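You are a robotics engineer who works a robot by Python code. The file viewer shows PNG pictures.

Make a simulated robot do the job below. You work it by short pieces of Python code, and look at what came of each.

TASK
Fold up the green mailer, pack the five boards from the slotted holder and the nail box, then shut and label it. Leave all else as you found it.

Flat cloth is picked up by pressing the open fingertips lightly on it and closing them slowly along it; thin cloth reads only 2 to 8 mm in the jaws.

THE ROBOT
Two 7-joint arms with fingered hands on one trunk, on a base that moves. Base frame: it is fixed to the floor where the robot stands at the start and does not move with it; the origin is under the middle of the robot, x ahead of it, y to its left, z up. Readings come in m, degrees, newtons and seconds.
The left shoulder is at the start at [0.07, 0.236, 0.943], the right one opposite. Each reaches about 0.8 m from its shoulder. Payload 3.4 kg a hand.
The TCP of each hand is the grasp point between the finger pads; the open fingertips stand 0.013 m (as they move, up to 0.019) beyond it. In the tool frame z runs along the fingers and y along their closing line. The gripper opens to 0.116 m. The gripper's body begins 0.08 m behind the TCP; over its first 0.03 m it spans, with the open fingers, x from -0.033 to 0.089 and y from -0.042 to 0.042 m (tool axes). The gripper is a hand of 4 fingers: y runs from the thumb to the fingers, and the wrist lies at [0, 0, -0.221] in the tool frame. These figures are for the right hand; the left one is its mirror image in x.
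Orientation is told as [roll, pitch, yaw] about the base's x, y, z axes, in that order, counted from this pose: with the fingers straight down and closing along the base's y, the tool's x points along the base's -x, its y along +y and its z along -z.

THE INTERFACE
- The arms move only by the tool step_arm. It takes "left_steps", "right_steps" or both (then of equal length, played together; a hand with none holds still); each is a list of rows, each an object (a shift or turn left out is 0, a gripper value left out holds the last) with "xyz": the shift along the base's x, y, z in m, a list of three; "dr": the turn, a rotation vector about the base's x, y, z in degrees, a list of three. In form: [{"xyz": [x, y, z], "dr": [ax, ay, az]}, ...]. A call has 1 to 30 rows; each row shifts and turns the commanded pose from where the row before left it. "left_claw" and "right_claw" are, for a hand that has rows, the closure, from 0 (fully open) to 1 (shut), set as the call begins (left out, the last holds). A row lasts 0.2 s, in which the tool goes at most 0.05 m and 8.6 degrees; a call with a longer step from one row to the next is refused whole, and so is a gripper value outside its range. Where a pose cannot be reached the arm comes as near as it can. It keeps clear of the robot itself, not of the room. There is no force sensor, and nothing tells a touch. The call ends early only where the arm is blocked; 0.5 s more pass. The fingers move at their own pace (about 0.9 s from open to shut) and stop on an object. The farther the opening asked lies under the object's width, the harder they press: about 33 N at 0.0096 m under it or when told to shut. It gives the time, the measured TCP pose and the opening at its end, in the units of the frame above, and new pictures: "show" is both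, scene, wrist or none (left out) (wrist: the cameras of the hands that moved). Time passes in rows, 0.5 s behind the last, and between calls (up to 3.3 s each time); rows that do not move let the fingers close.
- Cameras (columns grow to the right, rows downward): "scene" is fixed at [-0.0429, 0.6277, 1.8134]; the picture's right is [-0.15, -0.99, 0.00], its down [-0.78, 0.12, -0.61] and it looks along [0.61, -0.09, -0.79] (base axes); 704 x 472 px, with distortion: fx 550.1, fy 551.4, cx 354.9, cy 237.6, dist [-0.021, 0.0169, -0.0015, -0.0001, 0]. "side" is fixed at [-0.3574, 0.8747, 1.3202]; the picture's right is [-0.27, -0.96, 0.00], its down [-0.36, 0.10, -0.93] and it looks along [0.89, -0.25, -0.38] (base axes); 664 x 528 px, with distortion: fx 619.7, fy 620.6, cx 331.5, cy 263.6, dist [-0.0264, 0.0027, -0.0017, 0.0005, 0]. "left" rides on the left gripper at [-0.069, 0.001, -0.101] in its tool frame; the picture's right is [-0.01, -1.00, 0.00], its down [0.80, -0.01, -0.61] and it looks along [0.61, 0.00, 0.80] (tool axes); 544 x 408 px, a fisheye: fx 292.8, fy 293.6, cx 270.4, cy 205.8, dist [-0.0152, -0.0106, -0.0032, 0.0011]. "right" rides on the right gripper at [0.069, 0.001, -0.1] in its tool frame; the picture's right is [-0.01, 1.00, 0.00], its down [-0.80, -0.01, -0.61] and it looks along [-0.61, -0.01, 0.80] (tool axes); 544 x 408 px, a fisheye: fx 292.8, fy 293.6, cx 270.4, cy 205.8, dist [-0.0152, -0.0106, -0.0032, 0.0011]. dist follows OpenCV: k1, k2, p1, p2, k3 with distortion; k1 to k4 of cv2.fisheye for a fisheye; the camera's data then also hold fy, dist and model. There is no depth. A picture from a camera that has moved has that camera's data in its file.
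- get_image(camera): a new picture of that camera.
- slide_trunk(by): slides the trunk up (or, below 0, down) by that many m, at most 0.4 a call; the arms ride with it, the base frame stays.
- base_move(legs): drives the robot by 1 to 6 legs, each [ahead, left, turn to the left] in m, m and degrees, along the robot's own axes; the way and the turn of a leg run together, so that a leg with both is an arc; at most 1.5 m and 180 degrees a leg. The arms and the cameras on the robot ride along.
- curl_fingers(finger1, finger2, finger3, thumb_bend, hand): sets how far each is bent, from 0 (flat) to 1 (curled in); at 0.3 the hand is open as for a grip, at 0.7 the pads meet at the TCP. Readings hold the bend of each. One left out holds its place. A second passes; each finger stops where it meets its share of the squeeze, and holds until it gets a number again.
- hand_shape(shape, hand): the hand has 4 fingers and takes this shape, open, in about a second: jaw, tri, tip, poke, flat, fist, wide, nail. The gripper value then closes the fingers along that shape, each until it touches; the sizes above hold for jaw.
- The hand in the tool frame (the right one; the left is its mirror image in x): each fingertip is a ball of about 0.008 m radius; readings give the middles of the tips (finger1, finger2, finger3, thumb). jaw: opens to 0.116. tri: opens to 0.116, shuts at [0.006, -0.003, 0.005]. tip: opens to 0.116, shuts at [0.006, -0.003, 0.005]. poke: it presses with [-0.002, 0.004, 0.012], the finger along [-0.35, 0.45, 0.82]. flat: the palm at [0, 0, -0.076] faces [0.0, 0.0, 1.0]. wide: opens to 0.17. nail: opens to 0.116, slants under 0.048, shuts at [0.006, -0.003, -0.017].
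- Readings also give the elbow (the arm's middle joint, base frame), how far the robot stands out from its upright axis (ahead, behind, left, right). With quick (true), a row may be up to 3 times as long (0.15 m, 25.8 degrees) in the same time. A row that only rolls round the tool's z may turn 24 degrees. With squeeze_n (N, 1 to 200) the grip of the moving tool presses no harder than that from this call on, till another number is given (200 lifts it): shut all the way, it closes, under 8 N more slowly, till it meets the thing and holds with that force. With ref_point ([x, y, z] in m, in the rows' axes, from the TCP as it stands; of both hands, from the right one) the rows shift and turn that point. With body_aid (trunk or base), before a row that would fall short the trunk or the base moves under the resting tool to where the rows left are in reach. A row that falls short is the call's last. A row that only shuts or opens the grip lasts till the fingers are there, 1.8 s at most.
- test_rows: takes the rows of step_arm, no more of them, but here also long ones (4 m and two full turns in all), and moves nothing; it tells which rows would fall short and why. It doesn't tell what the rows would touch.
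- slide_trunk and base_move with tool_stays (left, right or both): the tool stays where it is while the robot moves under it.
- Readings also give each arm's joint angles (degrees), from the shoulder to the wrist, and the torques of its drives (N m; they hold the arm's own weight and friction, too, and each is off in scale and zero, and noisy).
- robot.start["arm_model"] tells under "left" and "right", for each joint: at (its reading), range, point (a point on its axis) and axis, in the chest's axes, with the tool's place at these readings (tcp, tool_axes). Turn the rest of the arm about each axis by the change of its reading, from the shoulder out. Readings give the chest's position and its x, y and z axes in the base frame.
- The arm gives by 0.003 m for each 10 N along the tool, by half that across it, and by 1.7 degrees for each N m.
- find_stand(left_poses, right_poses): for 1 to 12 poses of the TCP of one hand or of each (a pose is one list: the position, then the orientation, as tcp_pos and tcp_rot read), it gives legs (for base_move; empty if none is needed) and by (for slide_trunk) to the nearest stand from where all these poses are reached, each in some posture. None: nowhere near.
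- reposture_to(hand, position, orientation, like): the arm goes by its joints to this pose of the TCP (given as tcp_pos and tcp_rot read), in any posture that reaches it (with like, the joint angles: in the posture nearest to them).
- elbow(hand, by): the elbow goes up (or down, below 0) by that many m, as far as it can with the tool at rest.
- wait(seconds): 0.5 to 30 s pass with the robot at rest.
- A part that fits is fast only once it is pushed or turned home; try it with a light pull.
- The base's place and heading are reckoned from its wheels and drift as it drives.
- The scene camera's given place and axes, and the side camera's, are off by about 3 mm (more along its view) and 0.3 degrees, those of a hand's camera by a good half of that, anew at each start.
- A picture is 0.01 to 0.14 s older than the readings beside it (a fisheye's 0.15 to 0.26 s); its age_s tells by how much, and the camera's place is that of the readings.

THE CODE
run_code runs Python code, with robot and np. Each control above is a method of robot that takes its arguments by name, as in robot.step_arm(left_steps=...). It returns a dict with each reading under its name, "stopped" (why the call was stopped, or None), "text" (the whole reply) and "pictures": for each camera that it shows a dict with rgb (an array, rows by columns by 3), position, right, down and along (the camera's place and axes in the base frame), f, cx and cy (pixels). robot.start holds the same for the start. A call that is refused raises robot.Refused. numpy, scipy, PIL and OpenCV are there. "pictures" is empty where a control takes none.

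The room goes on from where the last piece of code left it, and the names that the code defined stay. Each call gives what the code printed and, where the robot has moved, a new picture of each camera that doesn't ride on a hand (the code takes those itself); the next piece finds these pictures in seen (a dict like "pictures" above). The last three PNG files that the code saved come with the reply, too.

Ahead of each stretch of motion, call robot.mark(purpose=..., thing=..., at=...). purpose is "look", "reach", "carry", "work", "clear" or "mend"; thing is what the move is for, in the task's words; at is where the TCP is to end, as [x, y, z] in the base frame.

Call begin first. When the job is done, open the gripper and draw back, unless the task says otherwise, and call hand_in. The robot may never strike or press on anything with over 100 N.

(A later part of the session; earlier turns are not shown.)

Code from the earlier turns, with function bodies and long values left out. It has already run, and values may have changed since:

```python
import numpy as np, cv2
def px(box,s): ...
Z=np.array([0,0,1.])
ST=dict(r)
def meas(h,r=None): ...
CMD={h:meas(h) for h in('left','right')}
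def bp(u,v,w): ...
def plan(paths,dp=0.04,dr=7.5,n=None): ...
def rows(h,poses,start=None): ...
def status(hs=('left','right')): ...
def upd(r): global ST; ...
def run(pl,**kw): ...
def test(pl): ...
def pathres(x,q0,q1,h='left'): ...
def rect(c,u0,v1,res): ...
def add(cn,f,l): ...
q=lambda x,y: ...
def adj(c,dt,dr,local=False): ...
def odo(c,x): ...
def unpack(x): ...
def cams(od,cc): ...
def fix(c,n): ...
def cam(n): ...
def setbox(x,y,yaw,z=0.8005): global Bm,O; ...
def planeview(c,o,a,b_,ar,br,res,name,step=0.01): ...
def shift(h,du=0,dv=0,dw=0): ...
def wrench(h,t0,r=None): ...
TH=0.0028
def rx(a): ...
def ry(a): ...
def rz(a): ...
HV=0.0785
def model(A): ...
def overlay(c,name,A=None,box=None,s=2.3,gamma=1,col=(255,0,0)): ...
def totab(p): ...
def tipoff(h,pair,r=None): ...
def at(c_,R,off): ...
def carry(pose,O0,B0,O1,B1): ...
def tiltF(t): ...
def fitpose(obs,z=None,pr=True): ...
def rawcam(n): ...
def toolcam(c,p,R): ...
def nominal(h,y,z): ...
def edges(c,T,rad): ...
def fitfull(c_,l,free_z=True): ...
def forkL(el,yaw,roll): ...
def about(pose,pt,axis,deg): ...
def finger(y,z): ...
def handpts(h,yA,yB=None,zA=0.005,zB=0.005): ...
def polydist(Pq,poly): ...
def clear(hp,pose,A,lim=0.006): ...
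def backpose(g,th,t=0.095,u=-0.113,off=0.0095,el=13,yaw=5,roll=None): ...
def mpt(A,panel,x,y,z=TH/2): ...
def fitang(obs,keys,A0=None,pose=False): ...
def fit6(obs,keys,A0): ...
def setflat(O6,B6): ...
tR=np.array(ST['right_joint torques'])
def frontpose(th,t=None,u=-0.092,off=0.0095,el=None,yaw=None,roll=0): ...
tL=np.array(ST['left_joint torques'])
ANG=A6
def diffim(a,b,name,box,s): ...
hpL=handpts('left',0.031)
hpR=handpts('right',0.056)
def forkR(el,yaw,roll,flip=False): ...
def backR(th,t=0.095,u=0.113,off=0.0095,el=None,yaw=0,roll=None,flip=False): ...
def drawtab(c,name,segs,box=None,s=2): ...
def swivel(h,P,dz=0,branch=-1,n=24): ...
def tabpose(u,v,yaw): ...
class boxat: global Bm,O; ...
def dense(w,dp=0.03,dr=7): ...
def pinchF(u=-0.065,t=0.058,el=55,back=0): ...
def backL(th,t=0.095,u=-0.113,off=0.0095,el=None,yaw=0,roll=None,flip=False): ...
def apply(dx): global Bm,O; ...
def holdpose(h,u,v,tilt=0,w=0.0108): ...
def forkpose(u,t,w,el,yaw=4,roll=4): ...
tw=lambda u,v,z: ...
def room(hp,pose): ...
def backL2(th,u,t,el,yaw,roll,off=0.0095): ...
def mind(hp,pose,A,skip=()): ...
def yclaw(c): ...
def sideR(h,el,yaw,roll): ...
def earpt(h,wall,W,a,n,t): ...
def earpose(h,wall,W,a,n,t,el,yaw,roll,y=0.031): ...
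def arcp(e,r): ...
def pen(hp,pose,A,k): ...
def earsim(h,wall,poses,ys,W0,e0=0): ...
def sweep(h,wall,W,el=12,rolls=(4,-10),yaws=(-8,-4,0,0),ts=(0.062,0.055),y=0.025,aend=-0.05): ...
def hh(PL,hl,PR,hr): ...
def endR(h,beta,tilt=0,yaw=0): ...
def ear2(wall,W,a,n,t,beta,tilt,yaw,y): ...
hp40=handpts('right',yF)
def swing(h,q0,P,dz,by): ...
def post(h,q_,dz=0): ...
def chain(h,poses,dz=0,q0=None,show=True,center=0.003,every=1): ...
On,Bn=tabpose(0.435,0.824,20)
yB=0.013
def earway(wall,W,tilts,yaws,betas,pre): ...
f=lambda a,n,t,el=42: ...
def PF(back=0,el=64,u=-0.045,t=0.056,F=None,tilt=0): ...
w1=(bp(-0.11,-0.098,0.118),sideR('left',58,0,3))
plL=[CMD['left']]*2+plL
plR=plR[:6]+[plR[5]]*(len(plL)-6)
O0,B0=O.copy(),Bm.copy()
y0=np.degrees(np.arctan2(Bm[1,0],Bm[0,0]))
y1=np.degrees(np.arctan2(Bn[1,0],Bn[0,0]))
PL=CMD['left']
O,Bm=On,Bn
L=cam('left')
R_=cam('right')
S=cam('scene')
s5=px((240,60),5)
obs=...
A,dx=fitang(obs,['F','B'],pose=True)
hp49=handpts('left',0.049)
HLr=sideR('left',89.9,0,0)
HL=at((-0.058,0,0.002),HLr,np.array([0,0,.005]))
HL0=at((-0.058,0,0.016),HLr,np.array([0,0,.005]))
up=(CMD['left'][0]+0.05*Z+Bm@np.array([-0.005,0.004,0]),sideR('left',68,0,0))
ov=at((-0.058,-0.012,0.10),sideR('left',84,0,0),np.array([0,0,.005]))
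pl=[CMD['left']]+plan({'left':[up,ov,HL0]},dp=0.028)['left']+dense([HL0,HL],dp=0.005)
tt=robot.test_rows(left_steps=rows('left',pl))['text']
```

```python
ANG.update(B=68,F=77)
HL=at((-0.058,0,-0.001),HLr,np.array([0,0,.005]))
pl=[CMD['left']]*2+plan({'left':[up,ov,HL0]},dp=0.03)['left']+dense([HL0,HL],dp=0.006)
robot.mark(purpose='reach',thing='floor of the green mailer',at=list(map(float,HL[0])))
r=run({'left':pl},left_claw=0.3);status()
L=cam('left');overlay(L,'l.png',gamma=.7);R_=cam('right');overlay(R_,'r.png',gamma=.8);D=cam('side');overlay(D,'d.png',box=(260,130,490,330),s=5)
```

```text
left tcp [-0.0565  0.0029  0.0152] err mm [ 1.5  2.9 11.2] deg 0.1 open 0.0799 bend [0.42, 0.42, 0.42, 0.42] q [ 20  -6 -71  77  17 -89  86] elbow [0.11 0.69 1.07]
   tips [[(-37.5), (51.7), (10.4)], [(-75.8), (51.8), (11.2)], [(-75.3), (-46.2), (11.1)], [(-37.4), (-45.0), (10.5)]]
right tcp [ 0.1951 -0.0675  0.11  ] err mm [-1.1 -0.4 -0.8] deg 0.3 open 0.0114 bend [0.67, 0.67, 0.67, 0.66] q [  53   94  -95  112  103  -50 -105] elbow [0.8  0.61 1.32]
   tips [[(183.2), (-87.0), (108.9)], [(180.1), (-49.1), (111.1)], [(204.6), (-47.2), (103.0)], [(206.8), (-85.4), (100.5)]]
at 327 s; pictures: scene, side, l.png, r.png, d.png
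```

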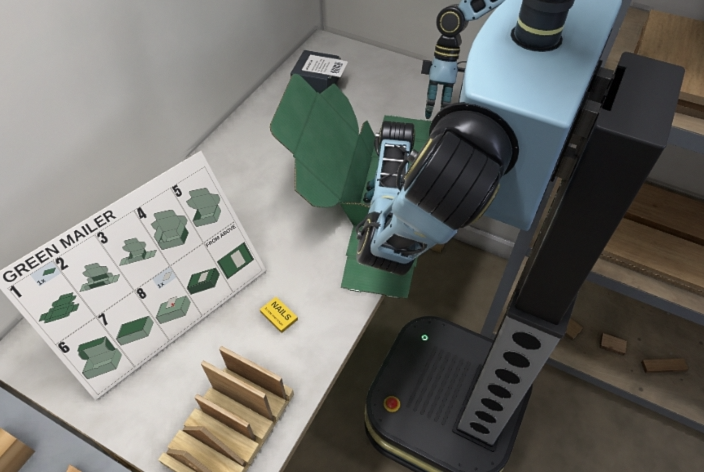

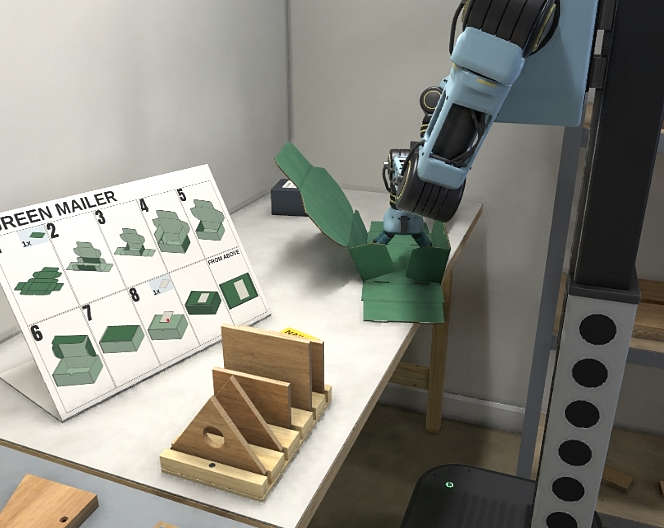

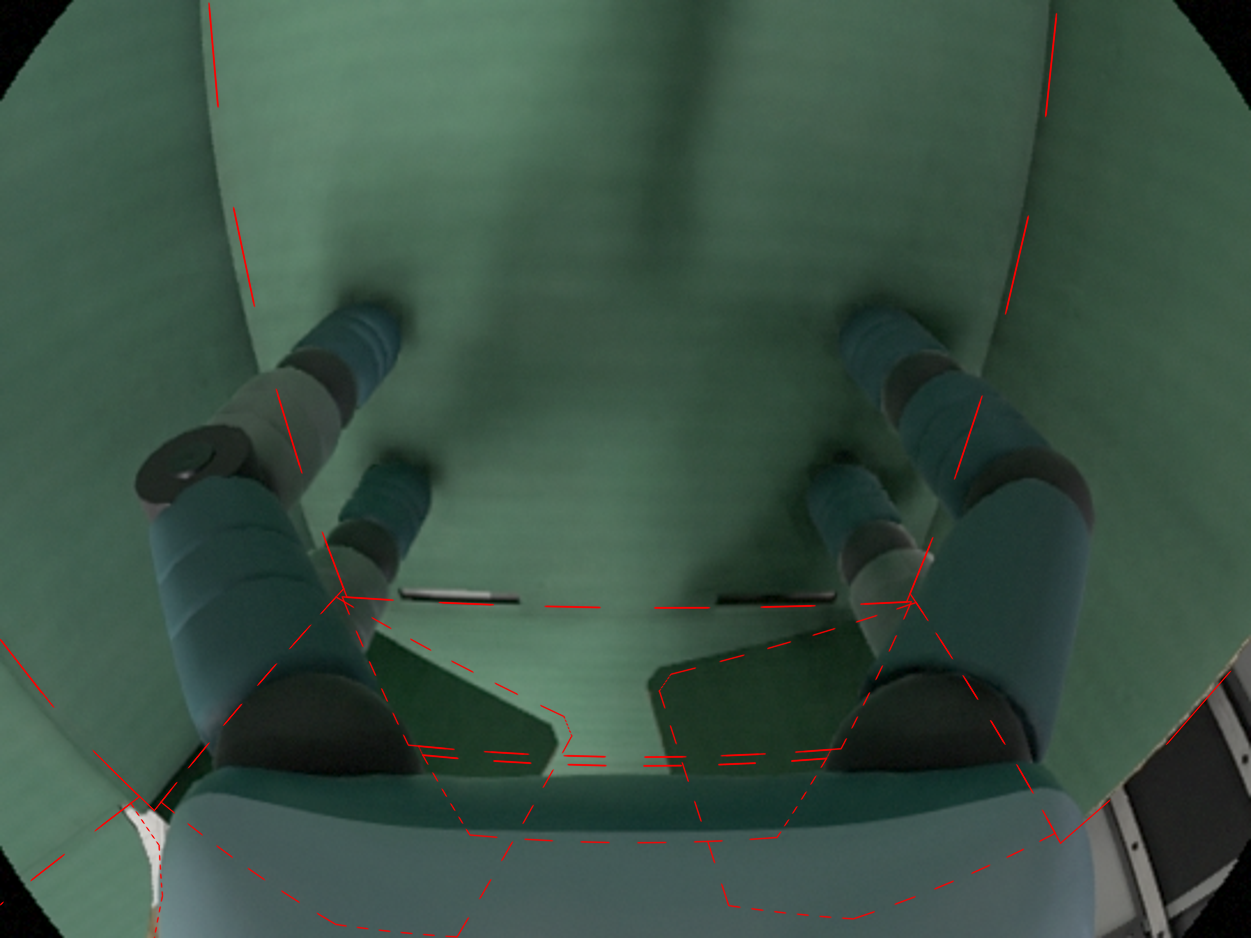

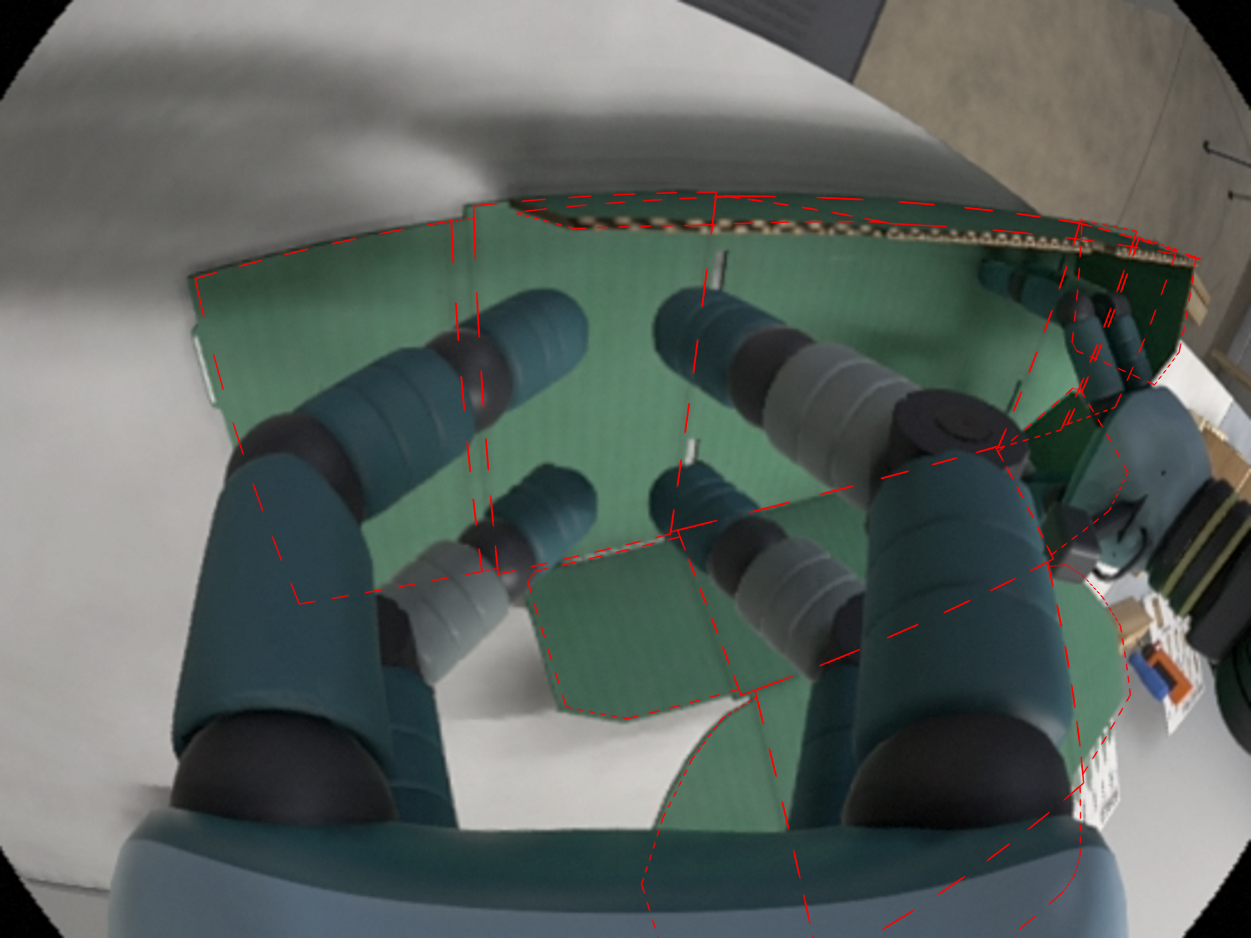

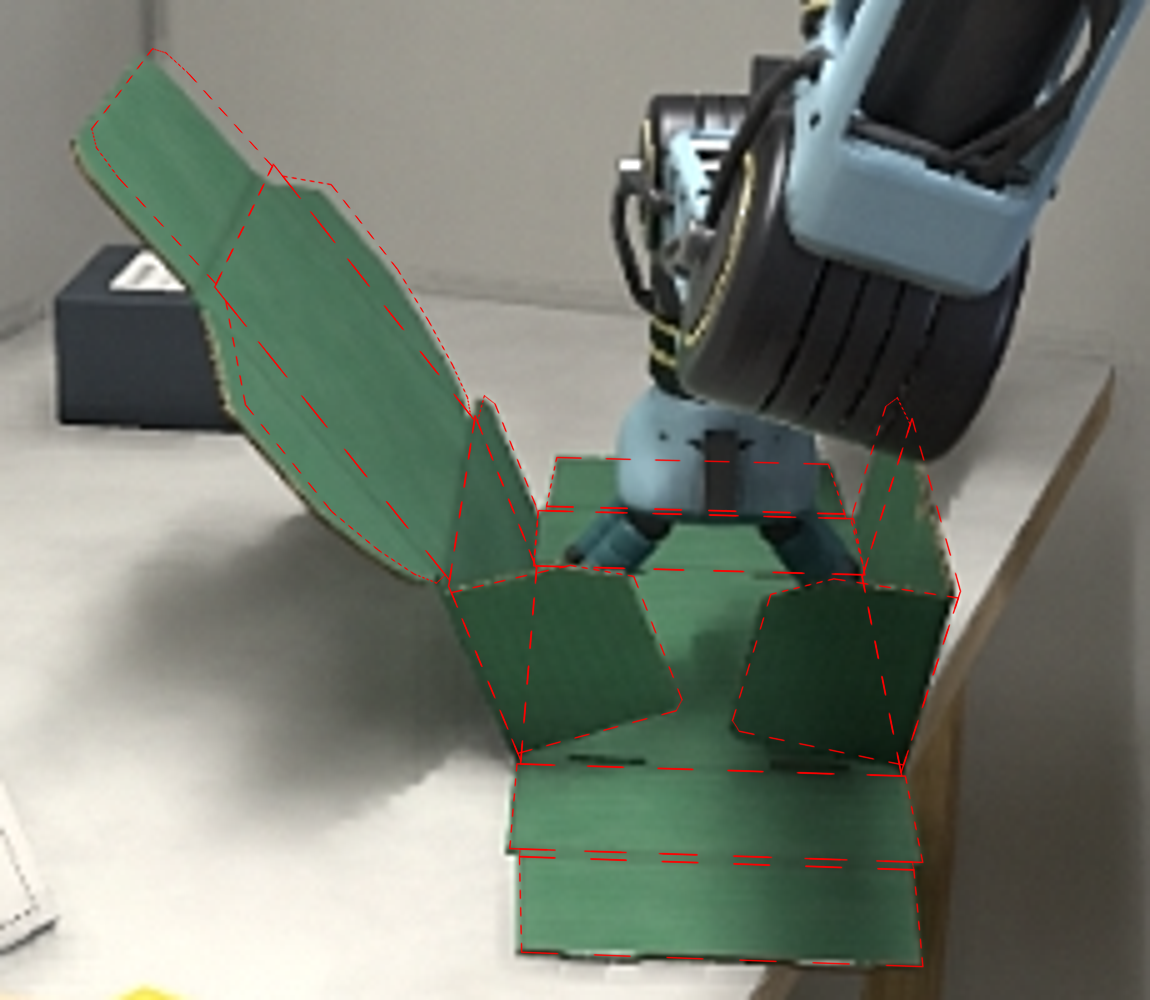

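```python
ANG.update(B=66.5,F=77.5);WF=77.5;WB=66.5;yF=0.04
fr=[ear2('F',WF,a,n,0.054,b,7,-4,yF) for a,n,b in((0.052,-0.018,80),(0.048,0.003,80),(0.036,0.017,80),(0.014,0.0245,80),(-0.008,0.026,79),(-0.03,0.0275,78))]
fr0=ear2('F',WF,0.054,-0.019,0.101,78,6,-4,yF)
p1=plan({'right':[fr0]})['right'];print([clear(hp40,P,ANG) for P in p1])
psF=dense([fr0]+fr,dp=0.012);earsim('right','F',psF[3:],[yF]*99,WF);qa=chain('right',p1+psF,every=4)
hpL49=hp49;print(hh(meas('left'),hp49,fr[-1],hp40))
brw=earway('B',WB,(-8,0),(10,10),(57,62),(0.088,-0.018,0.06))
rel=ear2('F',WF,0.03,0.027,0.058,74,5,0,yF);mid=ear2('B',WB,0.097,0.05,0.064,58,-4,10,yB)
p2=dense([fr[-1],rel,mid,brw[0]],dp=0.025);hp13=handpts('right',yB)
print([clear(hp13,P,dict(ANG,eFR=88)) for P in p2[2:]])
qa=chain('right',p2,q0=qa,every=3)
psB=dense(brw,dp=0.013);earsim('right','B',psB,[yB]*99,WB);chain('right',psB,q0=qa,every=4);print(hh(meas('left'),hp49,brw[-1],hp13))
```

```text
['', '']
[ 0.2097 -0.1224  0.0461] W 77.5 e 0  | eFR/f2dist 4 
[ 0.2075 -0.1111  0.0487] W 77.5 e 10 f2dist | eFR/f2dist 0 
[ 0.2038 -0.1005  0.051 ] W 77.5 e 25 f2dist | eFR/f2dist 0 
[ 0.1961 -0.0918  0.0529] W 77.5 e 41 f2dist | eFR/f2dist -0 
[ 0.1859 -0.0867  0.0541] W 77.5 e 60 f2dist | eFR/f2dist 0 
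[ 0.1747 -0.083   0.0549] W 77.5 e 82 f2dist | eFR/f2dist -0 
[ 0.1631 -0.0814  0.055 ] W 77.5 e 107 f2dist | F/f1dist 1, eFR/f2dist -0 
[ 0.1514 -0.0806  0.0548] W 78.5 e 131 f2dist | F/f1dist -0, eFR/f2dist 0 
[ 0.1396 -0.0798  0.0546] W 79.5 e 147 f2dist | F/f1dist 1, eFR/f2dist -0 
[ 0.1279 -0.0789  0.0544] W 79.5 e 155 f2dist | F/f1dist -0, eFR/f2dist 0 
   [ 0.211 -0.129  0.068] [  46   99 -102  117   82  -32  -96] 0.0 elbow [0.8  0.58 1.33] wrist [0.73 0.74 1.08] shelf -4
   [ 0.204 -0.101  0.051] [  46   93 -102  114   77  -32  -88] 0.0 elbow [0.8  0.6  1.31] wrist [0.72 0.77 1.07] shelf 19
   [ 0.163 -0.081  0.055] [  46   89 -101  119   67  -36  -75] 0.0 elbow [0.8  0.61 1.3 ] wrist [0.67 0.77 1.07] shelf 30
   [ 0.128 -0.079  0.054] [  45   87 -101  122   61  -36  -67] 0.0 elbow [0.8  0.62 1.29] wrist [0.64 0.77 1.07] shelf 34
cam-f2dist 72
['', '', '', '', '', '', '', '', '']
   [ 0.189 -0.073  0.058] [ 48  89 -98 110  92 -38 -94] 0.0 elbow [0.8  0.62 1.29] wrist [0.72 0.8  1.07] shelf 33
   [ 0.21  -0.008  0.07 ] [  52   78  -93   91  113  -52 -104] 0.0 elbow [0.79 0.66 1.27] wrist [0.75 0.89 1.07] shelf 37
   [0.221 0.056 0.069] [  54   62  -90   67  122  -65 -107] 0.0 elbow [0.76 0.72 1.23] wrist [0.76 0.96 1.06] shelf 51
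   [0.215 0.098 0.049] [  55   48  -89   47  124  -71 -110] 0.0 elbow [0.71 0.76 1.2 ] wrist [0.74 1.01 1.03] shelf 63
[0.2028 0.0953 0.046 ] W 66.5 e 0  | eBR/f2dist 4 
[0.191  0.0929 0.0429] W 66.5 e 0  | eBR/f2dist -0 
[0.1888 0.0821 0.045 ] W 66.5 e 12 f2dist | eBR/f2dist 0 
[0.1879 0.07   0.0479] W 66.5 e 24 f2dist | eBR/f2dist 1 
[0.1832 0.059  0.05  ] W 66.5 e 36 f2dist | eBR/f2dist -0 
[0.1775 0.0482 0.0519] W 66.5 e 49 f2dist | eBR/f1tip -0 
[0.1708 0.0382 0.0536] W 66.5 e 60 f2dist | eBR/f1tip 0 
[0.16   0.0322 0.0536] W 66.5 e 72 f2dist | eBR/f1tip -0 
[0.1491 0.0263 0.0537] W 66.5 e 83 f2dist | eBR/f2dist 0 
[0.1378 0.0222 0.0531] W 66.5 e 93 f2dist | eBR/f2dist 0 
[0.1256 0.022  0.051 ] W 66.5 e 104 f2dist | eBR/f2dist 0 
[0.1134 0.0218 0.0489] W 66.5 e 115 f2dist | eBR/f2dist 0 
[0.1015 0.0235 0.0463] W 66.5 e 127 f2tip | eBR/f2tip 0 
[0.0902 0.0275 0.0434] W 66.5 e 139 f2tip | eBR/f2tip 0 
[0.0788 0.0315 0.0404] W 66.5 e 149 f2tip | eBR/f2tip 0 
   [0.188 0.07  0.048] [  53   58  -90   67  121  -61 -104] 0.0 elbow [0.74 0.73 1.22] wrist [0.72 0.97 1.04] shelf 62
   [0.16  0.032 0.054] [ 50  69 -92  87 115 -50 -98] 0.0 elbow [0.77 0.69 1.24] wrist [0.7  0.91 1.04] shelf 54
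   [0.113 0.022 0.049] [ 50  70 -95  98 105 -42 -86] 0.0 elbow [0.78 0.68 1.24] wrist [0.66 0.88 1.04] shelf 52
   [0.079 0.031 0.04 ] [ 51  65 -97 100  97 -40 -76] 0.0 elbow [0.77 0.7  1.23] wrist [0.62 0.88 1.04] shelf 53
cam-f1dist 25
at 327 s; pictures: none, as the robot has not moved
```

```python
fr=[ear2('F',WF,a,n,0.054,b,tl,yw,yF) for a,n,b,tl,yw in((0.052,-0.019,78,-2,-10),(0.048,0.003,79,2,-8),(0.036,0.017,80,5,-6),(0.014,0.0245,80,7,-4),(-0.008,0.026,79,7,-4),(-0.031,0.0275,78,7,-4))]
fr0=ear2('F',WF,0.054,-0.018,0.098,76,-6,-10,yF)
p1=plan({'right':[fr0]})['right'];psF=dense([fr0,fr[0]],dp=0.02)+dense(fr,dp=0.012)
earsim('right','F',p1+psF,[yF]*99,WF);qa=chain('right',p1+psF,every=2)
```

```text
[ 0.2047 -0.0983  0.1006] W 77.5 e 0  |  
[ 0.2133 -0.1294  0.0904] W 77.5 e 0  |  
[ 0.2126 -0.1265  0.076 ] W 77.5 e 0  |  
[ 0.212  -0.1235  0.0616] W 77.5 e 0  |  
[ 0.2114 -0.1206  0.0472] W 77.5 e 0  | eFR/f2dist 2 
[ 0.2089 -0.1091  0.0496] W 77.5 e 11 f2dist | eFR/f2dist -0 
[ 0.205  -0.0984  0.0518] W 77.5 e 26 f2dist | eFR/f2dist 0 
[ 0.1966 -0.0901  0.0537] W 77.5 e 42 f2dist | eFR/f2dist -0 
[ 0.1859 -0.0857  0.0545] W 77.5 e 61 f2dist | eFR/f2dist 0 
[ 0.1744 -0.0827  0.055 ] W 77.5 e 83 f2dist | eFR/f2dist -0 
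[ 0.1626 -0.0814  0.0549] W 77.5 e 108 f2dist | F/f1dist 1, eFR/f2dist -0 
[ 0.1507 -0.0805  0.0547] W 78.5 e 132 f2dist | F/f1dist -0, eFR/f2dist -0 
[ 0.1388 -0.0797  0.0545] W 79.5 e 148 f2dist | F/f1dist 1, eFR/f2dist 0 
[ 0.1269 -0.0789  0.0544] W 79.5 e 156 f2dist | F/f1dist -0, eFR/f2dist 0 
   [ 0.213 -0.129  0.09 ] [ 50  95 -96 115  87 -55 -99] 0.0 elbow [0.8  0.59 1.32] wrist [0.73 0.8  1.1 ] shelf 26
   [ 0.212 -0.124  0.062] [ 48  92 -99 112  84 -48 -98] 0.0 elbow [0.8 0.6 1.3] wrist [0.72 0.79 1.08] shelf 28
   [ 0.209 -0.109  0.05 ] [ 47  90 -99 111  82 -42 -95] 0.0 elbow [0.8  0.61 1.3 ] wrist [0.72 0.79 1.07] shelf 32
   [ 0.197 -0.09   0.054] [ 47  90 -99 114  77 -38 -88] 0.0 elbow [0.8  0.61 1.3 ] wrist [0.7  0.79 1.07] shelf 32
   [ 0.174 -0.083  0.055] [  46   90 -100  118   69  -36  -78] 0.0 elbow [0.8  0.61 1.3 ] wrist [0.68 0.78 1.07] shelf 32
   [ 0.151 -0.081  0.055] [  45   88 -100  120   65  -36  -72] 0.0 elbow [0.8  0.61 1.29] wrist [0.66 0.77 1.07] shelf 33
   [ 0.127 -0.079  0.054] [  45   86 -100  123   61  -36  -67] 0.0 elbow [0.8  0.62 1.29] wrist [0.64 0.77 1.07] shelf 34
at 327 s; pictures: none, as the robot has not moved
```

```python
robot.mark(purpose='reach',thing='front right ear of the green mailer',at=list(map(float,fr[0][0])))
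r=run({'right':p1+dense([fr0,fr[0]],dp=0.02)},right_claw=0.45)
print(post('right',ST['right_joint angles']));R0_=cam('right');overlay(R0_,'r0.png',gamma=.8);status(['right'])
if post('right',ST['right_joint angles'])>10 and not r.get('stopped'):
    robot.mark(purpose='work',thing='front right ear of the green mailer',at=list(map(float,fr[-1][0])))
    r=run({'right':dense(fr,dp=0.012)+[fr[-1]]*5});status()
    ANG['eFR']=155;R_=cam('right');overlay(R_,'r.png',gamma=.7)
```

```text
32
right tcp [ 0.2122 -0.1187  0.0465] err mm [ 0.8  1.9 -0.7] deg 0.1 open 0.0629 bend [0.48, 0.48, 0.48, 0.48] q [ 46  90 -99 110  83 -44 -98] elbow [0.8  0.61 1.3 ]
   tips [[(175.7), (-144.2), (50.1)], [(169.9), (-106.5), (49.5)], [(245.7), (-93.7), (34.3)], [(254.1), (-131.2), (35.4)]]
left tcp [-0.0564  0.0031  0.0155] err mm [ 1.6  3.1 11.5] deg 0.2 open 0.0826 bend [0.42, 0.41, 0.42, 0.42] q [ 20  -6 -71  77  16 -89  86] elbow [0.11 0.69 1.07]
   tips [[(-36.5), (50.9), (10.3)], [(-75.7), (53.6), (10.8)], [(-75.7), (-45.9), (10.3)], [(-38.0), (-46.3), (10.6)]]
right tcp [ 0.1273 -0.0772  0.0538] err mm [ 0.5  1.7 -0.6] deg 0.3 open 0.0632 bend [0.48, 0.48, 0.48, 0.48] q [ 43  86 -98 122  62 -36 -68] elbow [0.8  0.62 1.28]
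   tips [[(88.6), (-99.2), (54.4)], [(86.6), (-61.5), (59.8)], [(163.0), (-53.9), (44.6)], [(167.6), (-91.7), (39.6)]]
at 332 s; pictures: scene, side, r0.png, r.png
```

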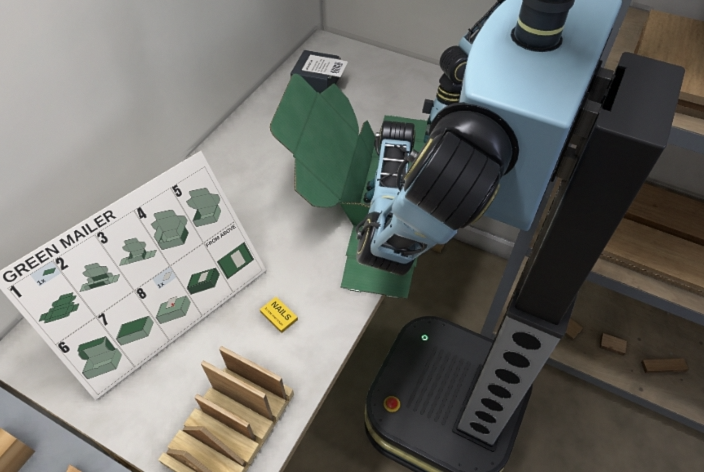

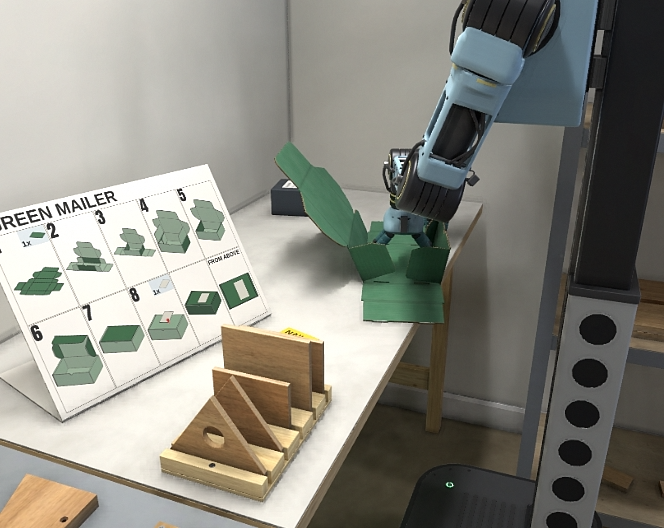

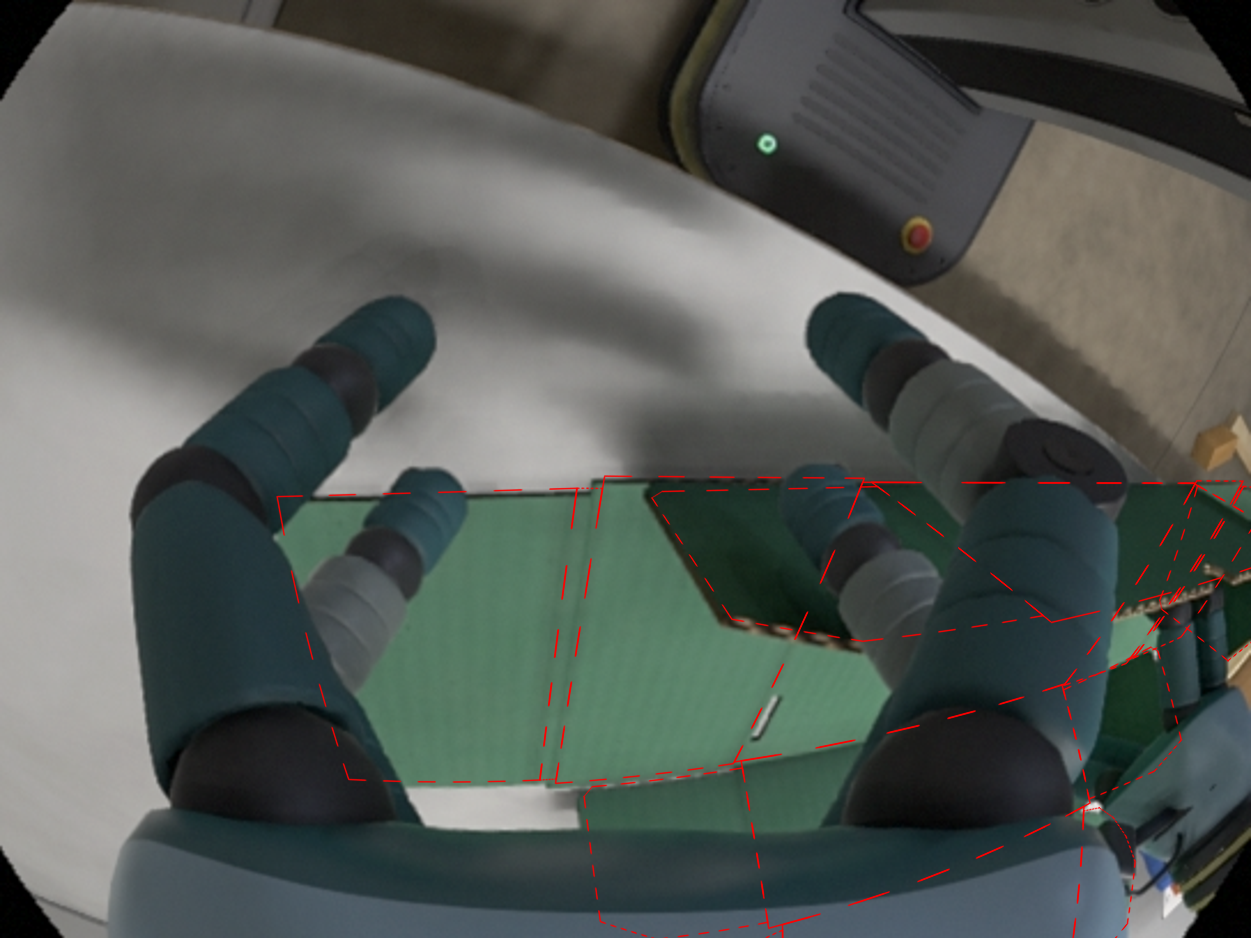

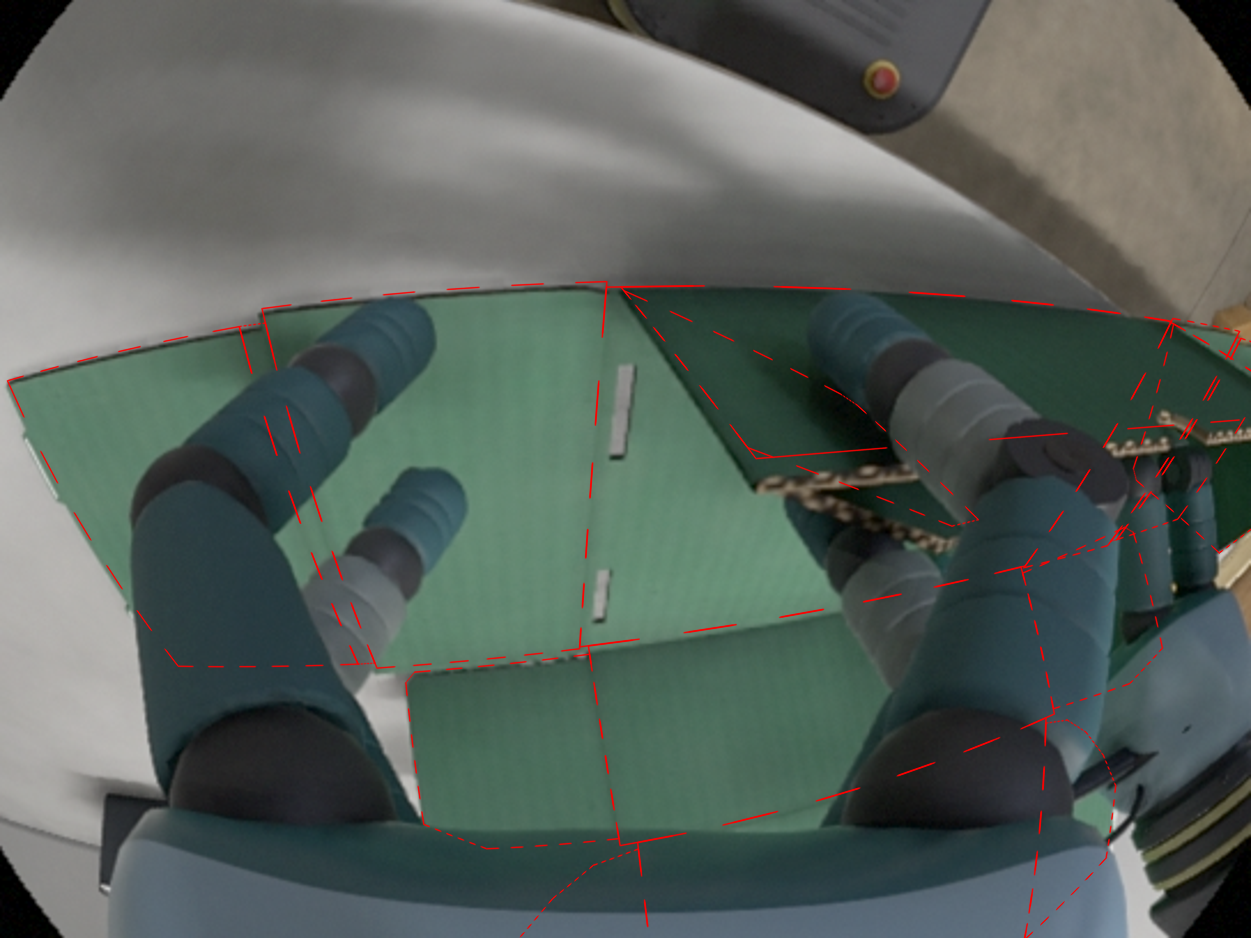

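```python
ANG['eFR']=87
p2=plan({'right':[rel,mid,brw[0]]},dp=0.026)['right']
robot.mark(purpose='reach',thing='back right ear of the green mailer',at=list(map(float,brw[0][0])))
r=run({'right':p2},right_claw=0.91);status(['right']);print(post('right',ST['right_joint angles']))
R0_=cam('right');overlay(R0_,'r0.png',gamma=.8)
if not r.get('stopped') and np.linalg.norm(meas('right')[0]-CMD['right'][0])<0.006:
    robot.mark(purpose='work',thing='back right ear of the green mailer',at=list(map(float,brw[-1][0])))
    r=run({'right':dense(brw,dp=0.014)+[brw[-1]]*3});status()
    ANG['eBR']=148;R_=cam('right');overlay(R_,'r.png',gamma=.7);D=cam('side');overlay(D,'d.png',box=(260,130,490,330),s=5)
```

```text
right tcp [0.2151 0.0999 0.0495] err mm [0.5 2.2 0.5] deg 0.2 open 0.0098 bend [0.67, 0.67, 0.67, 0.67] q [  57   48  -92   48  126  -71 -111] elbow [0.71 0.76 1.21]
   tips [[(197.7), (84.0), (54.8)], [(204.7), (121.7), (50.2)], [(226.1), (115.0), (36.9)], [(219.3), (78.3), (41.0)]]
66
left tcp [-0.0561  0.0017  0.0153] err mm [ 1.9  1.7 11.3] deg 0.4 open 0.0668 bend [0.48, 0.48, 0.46, 0.47] q [ 19  -6 -71  77  16 -89  87] elbow [0.11 0.69 1.07]
   tips [[(-37.2), (41.6), (10.5)], [(-75.5), (39.8), (10.2)], [(-75.2), (-41.4), (10.3)], [(-38.0), (-40.2), (10.6)]]
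right tcp [0.0886 0.0362 0.0512] err mm [ 9.8  4.7 10.8] deg 3.4 open 0.0113 bend [0.58, 0.72, 0.66, 0.67] q [ 53  68 -98 100 102 -38 -78] elbow [0.77 0.7  1.24]
   tips [[(60.2), (22.4), (58.1)], [(88.6), (55.6), (52.0)], [(101.7), (53.2), (40.8)], [(92.7), (15.7), (40.2)]]
at 339 s; pictures: scene, side, r0.png, r.png, d.png
```

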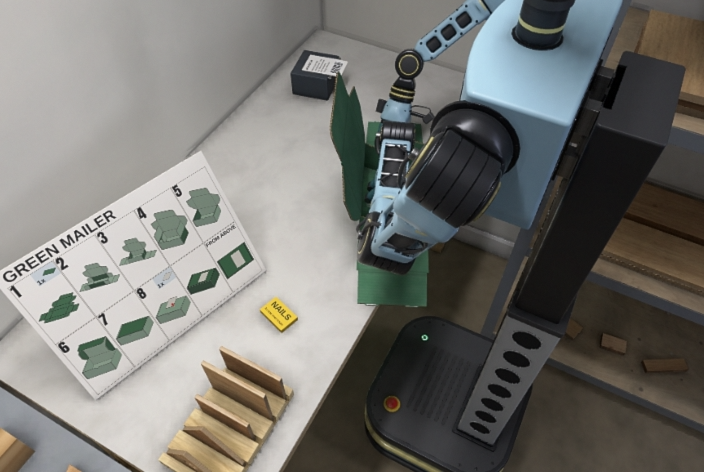

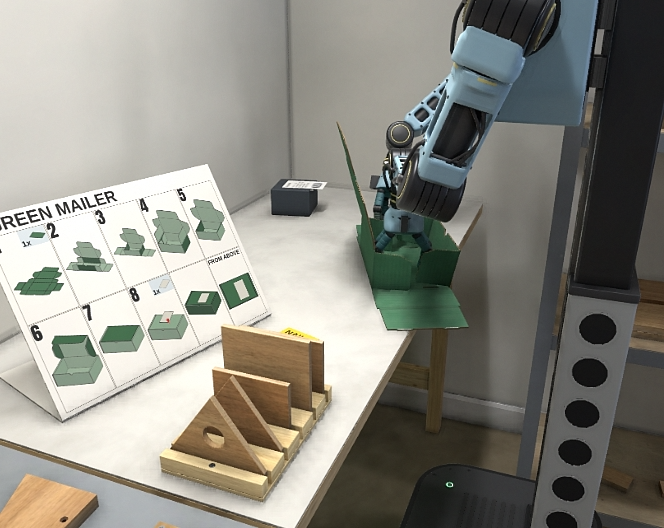

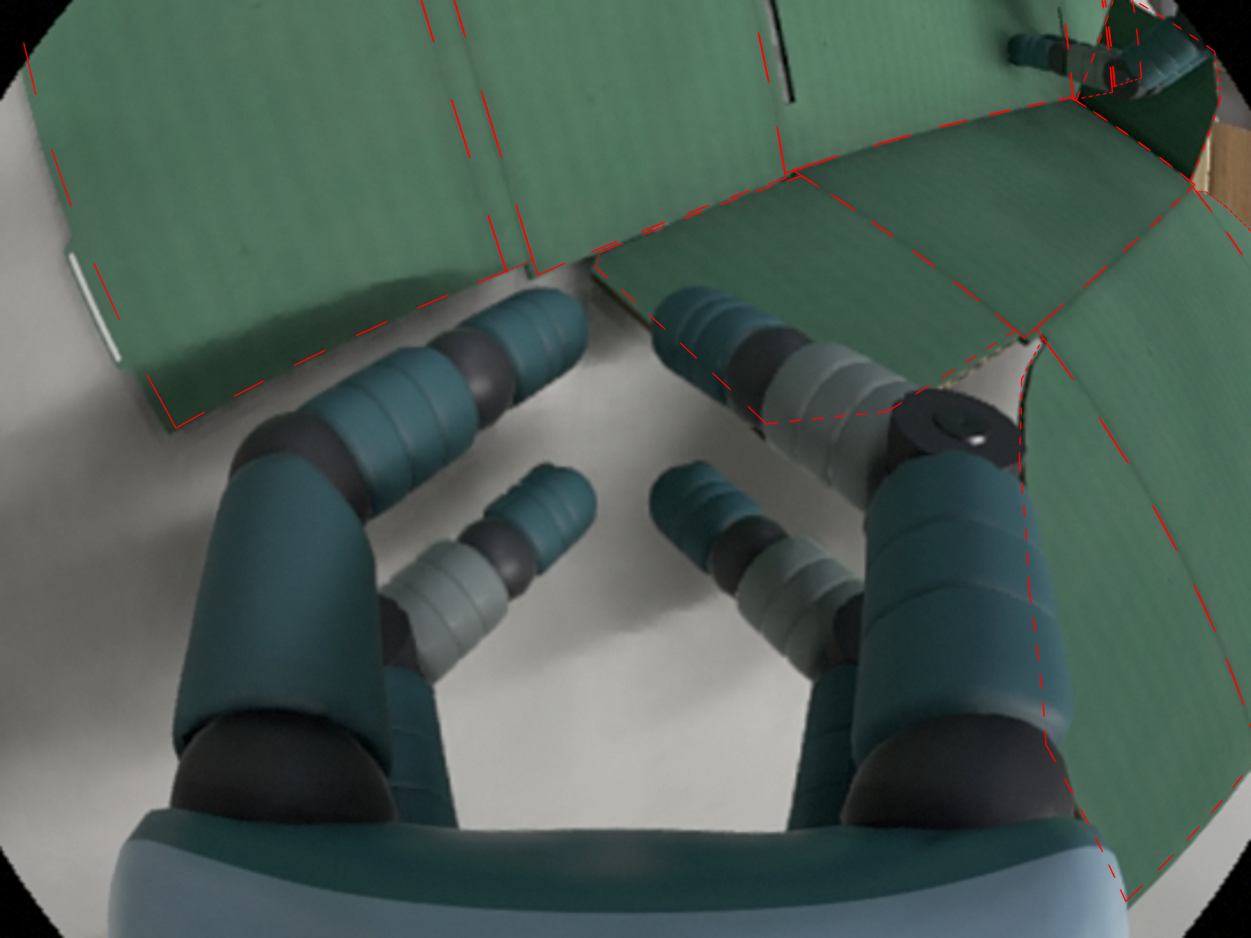

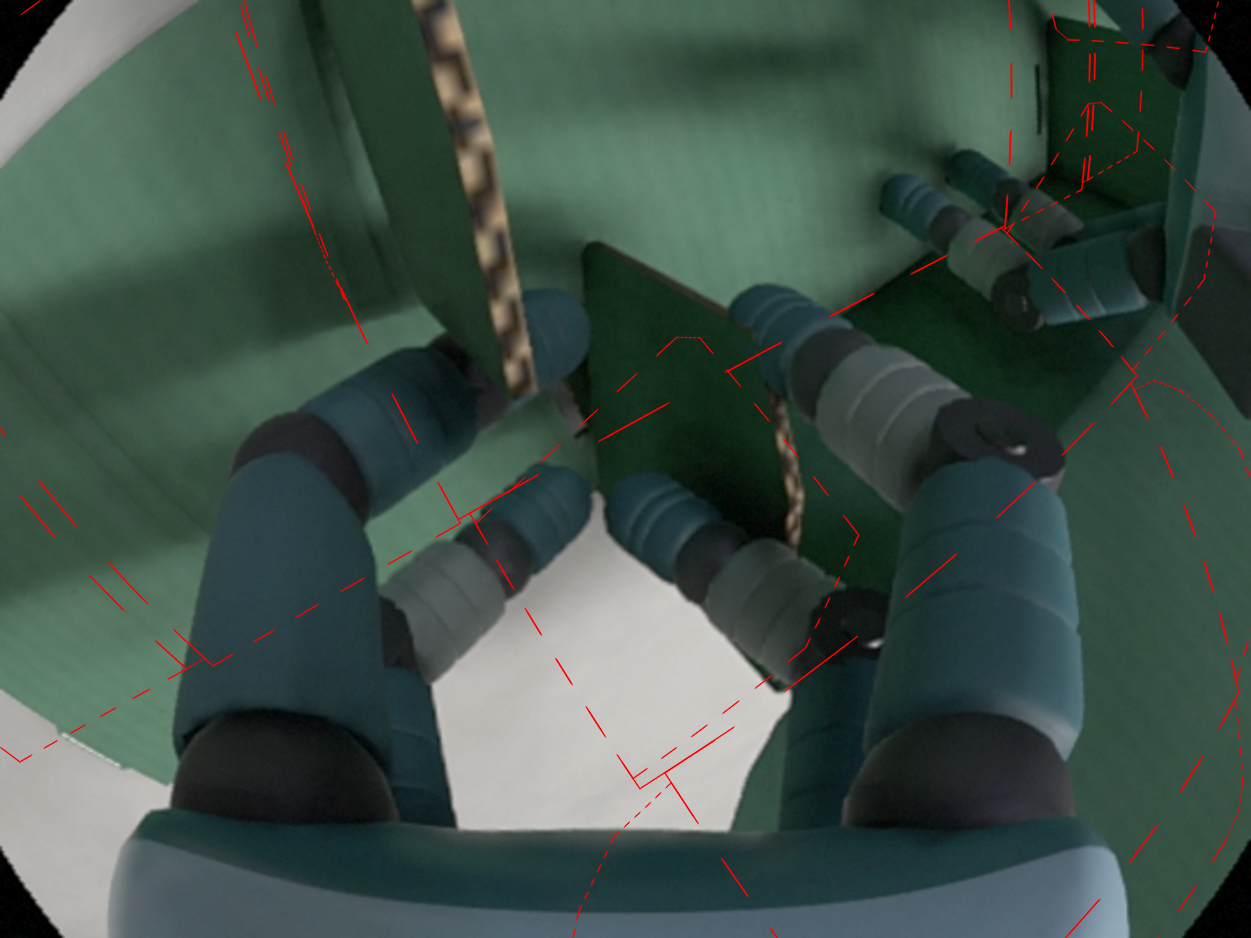

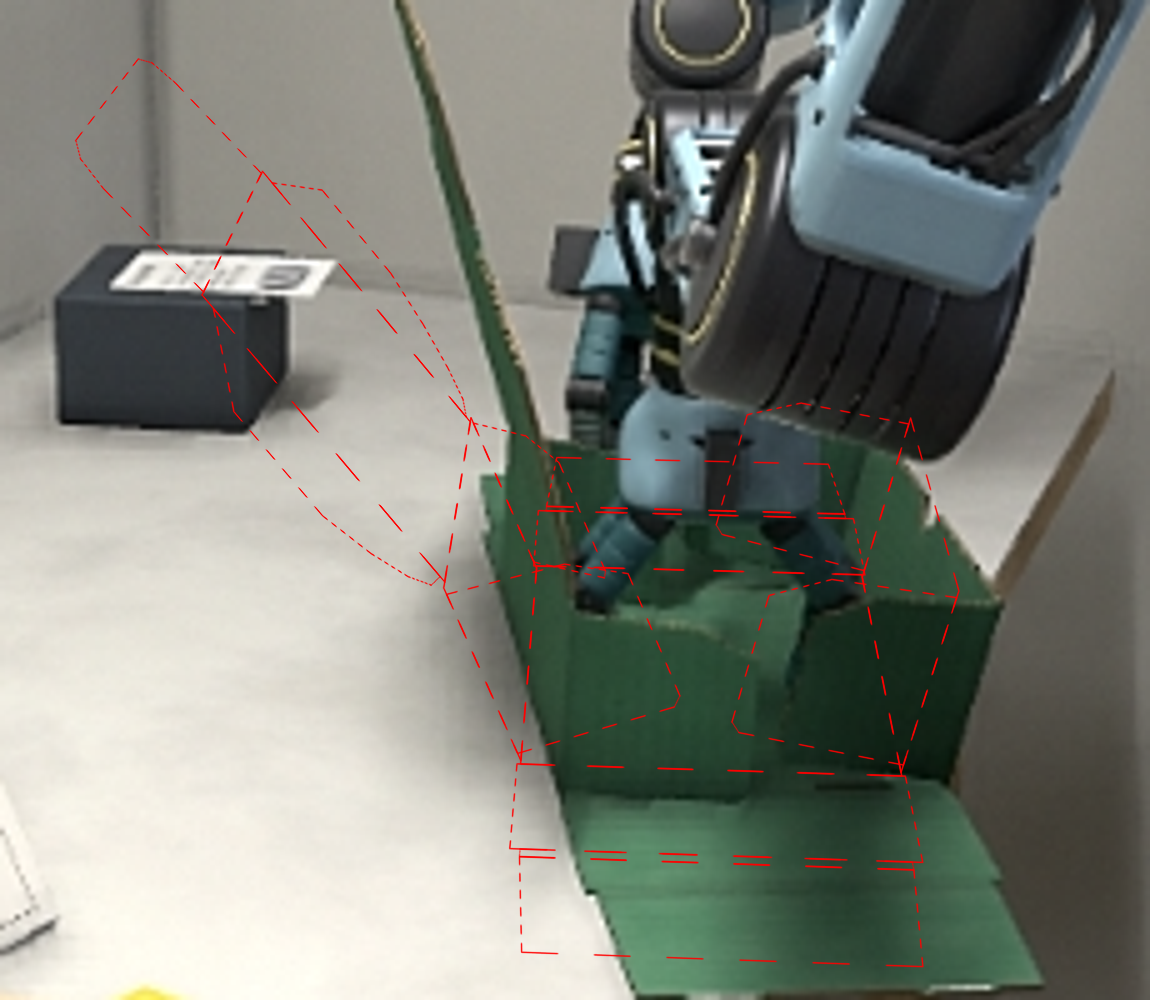

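```python
L=cam('left');S=cam('scene')
overlay(L,'l.png',False,gamma=.6);overlay(R_,'r.png',False,gamma=.5);overlay(S,'s.png',False,box=(300,60,470,320),s=4.5,gamma=.7)
print(wrench('right',tR),wrench('left',tL))
```

```text
[-23.7  -2.8 -38.1] [ 13.3   8.6 -25.4]
at 339 s; pictures: l.png, r.png, s.png
```

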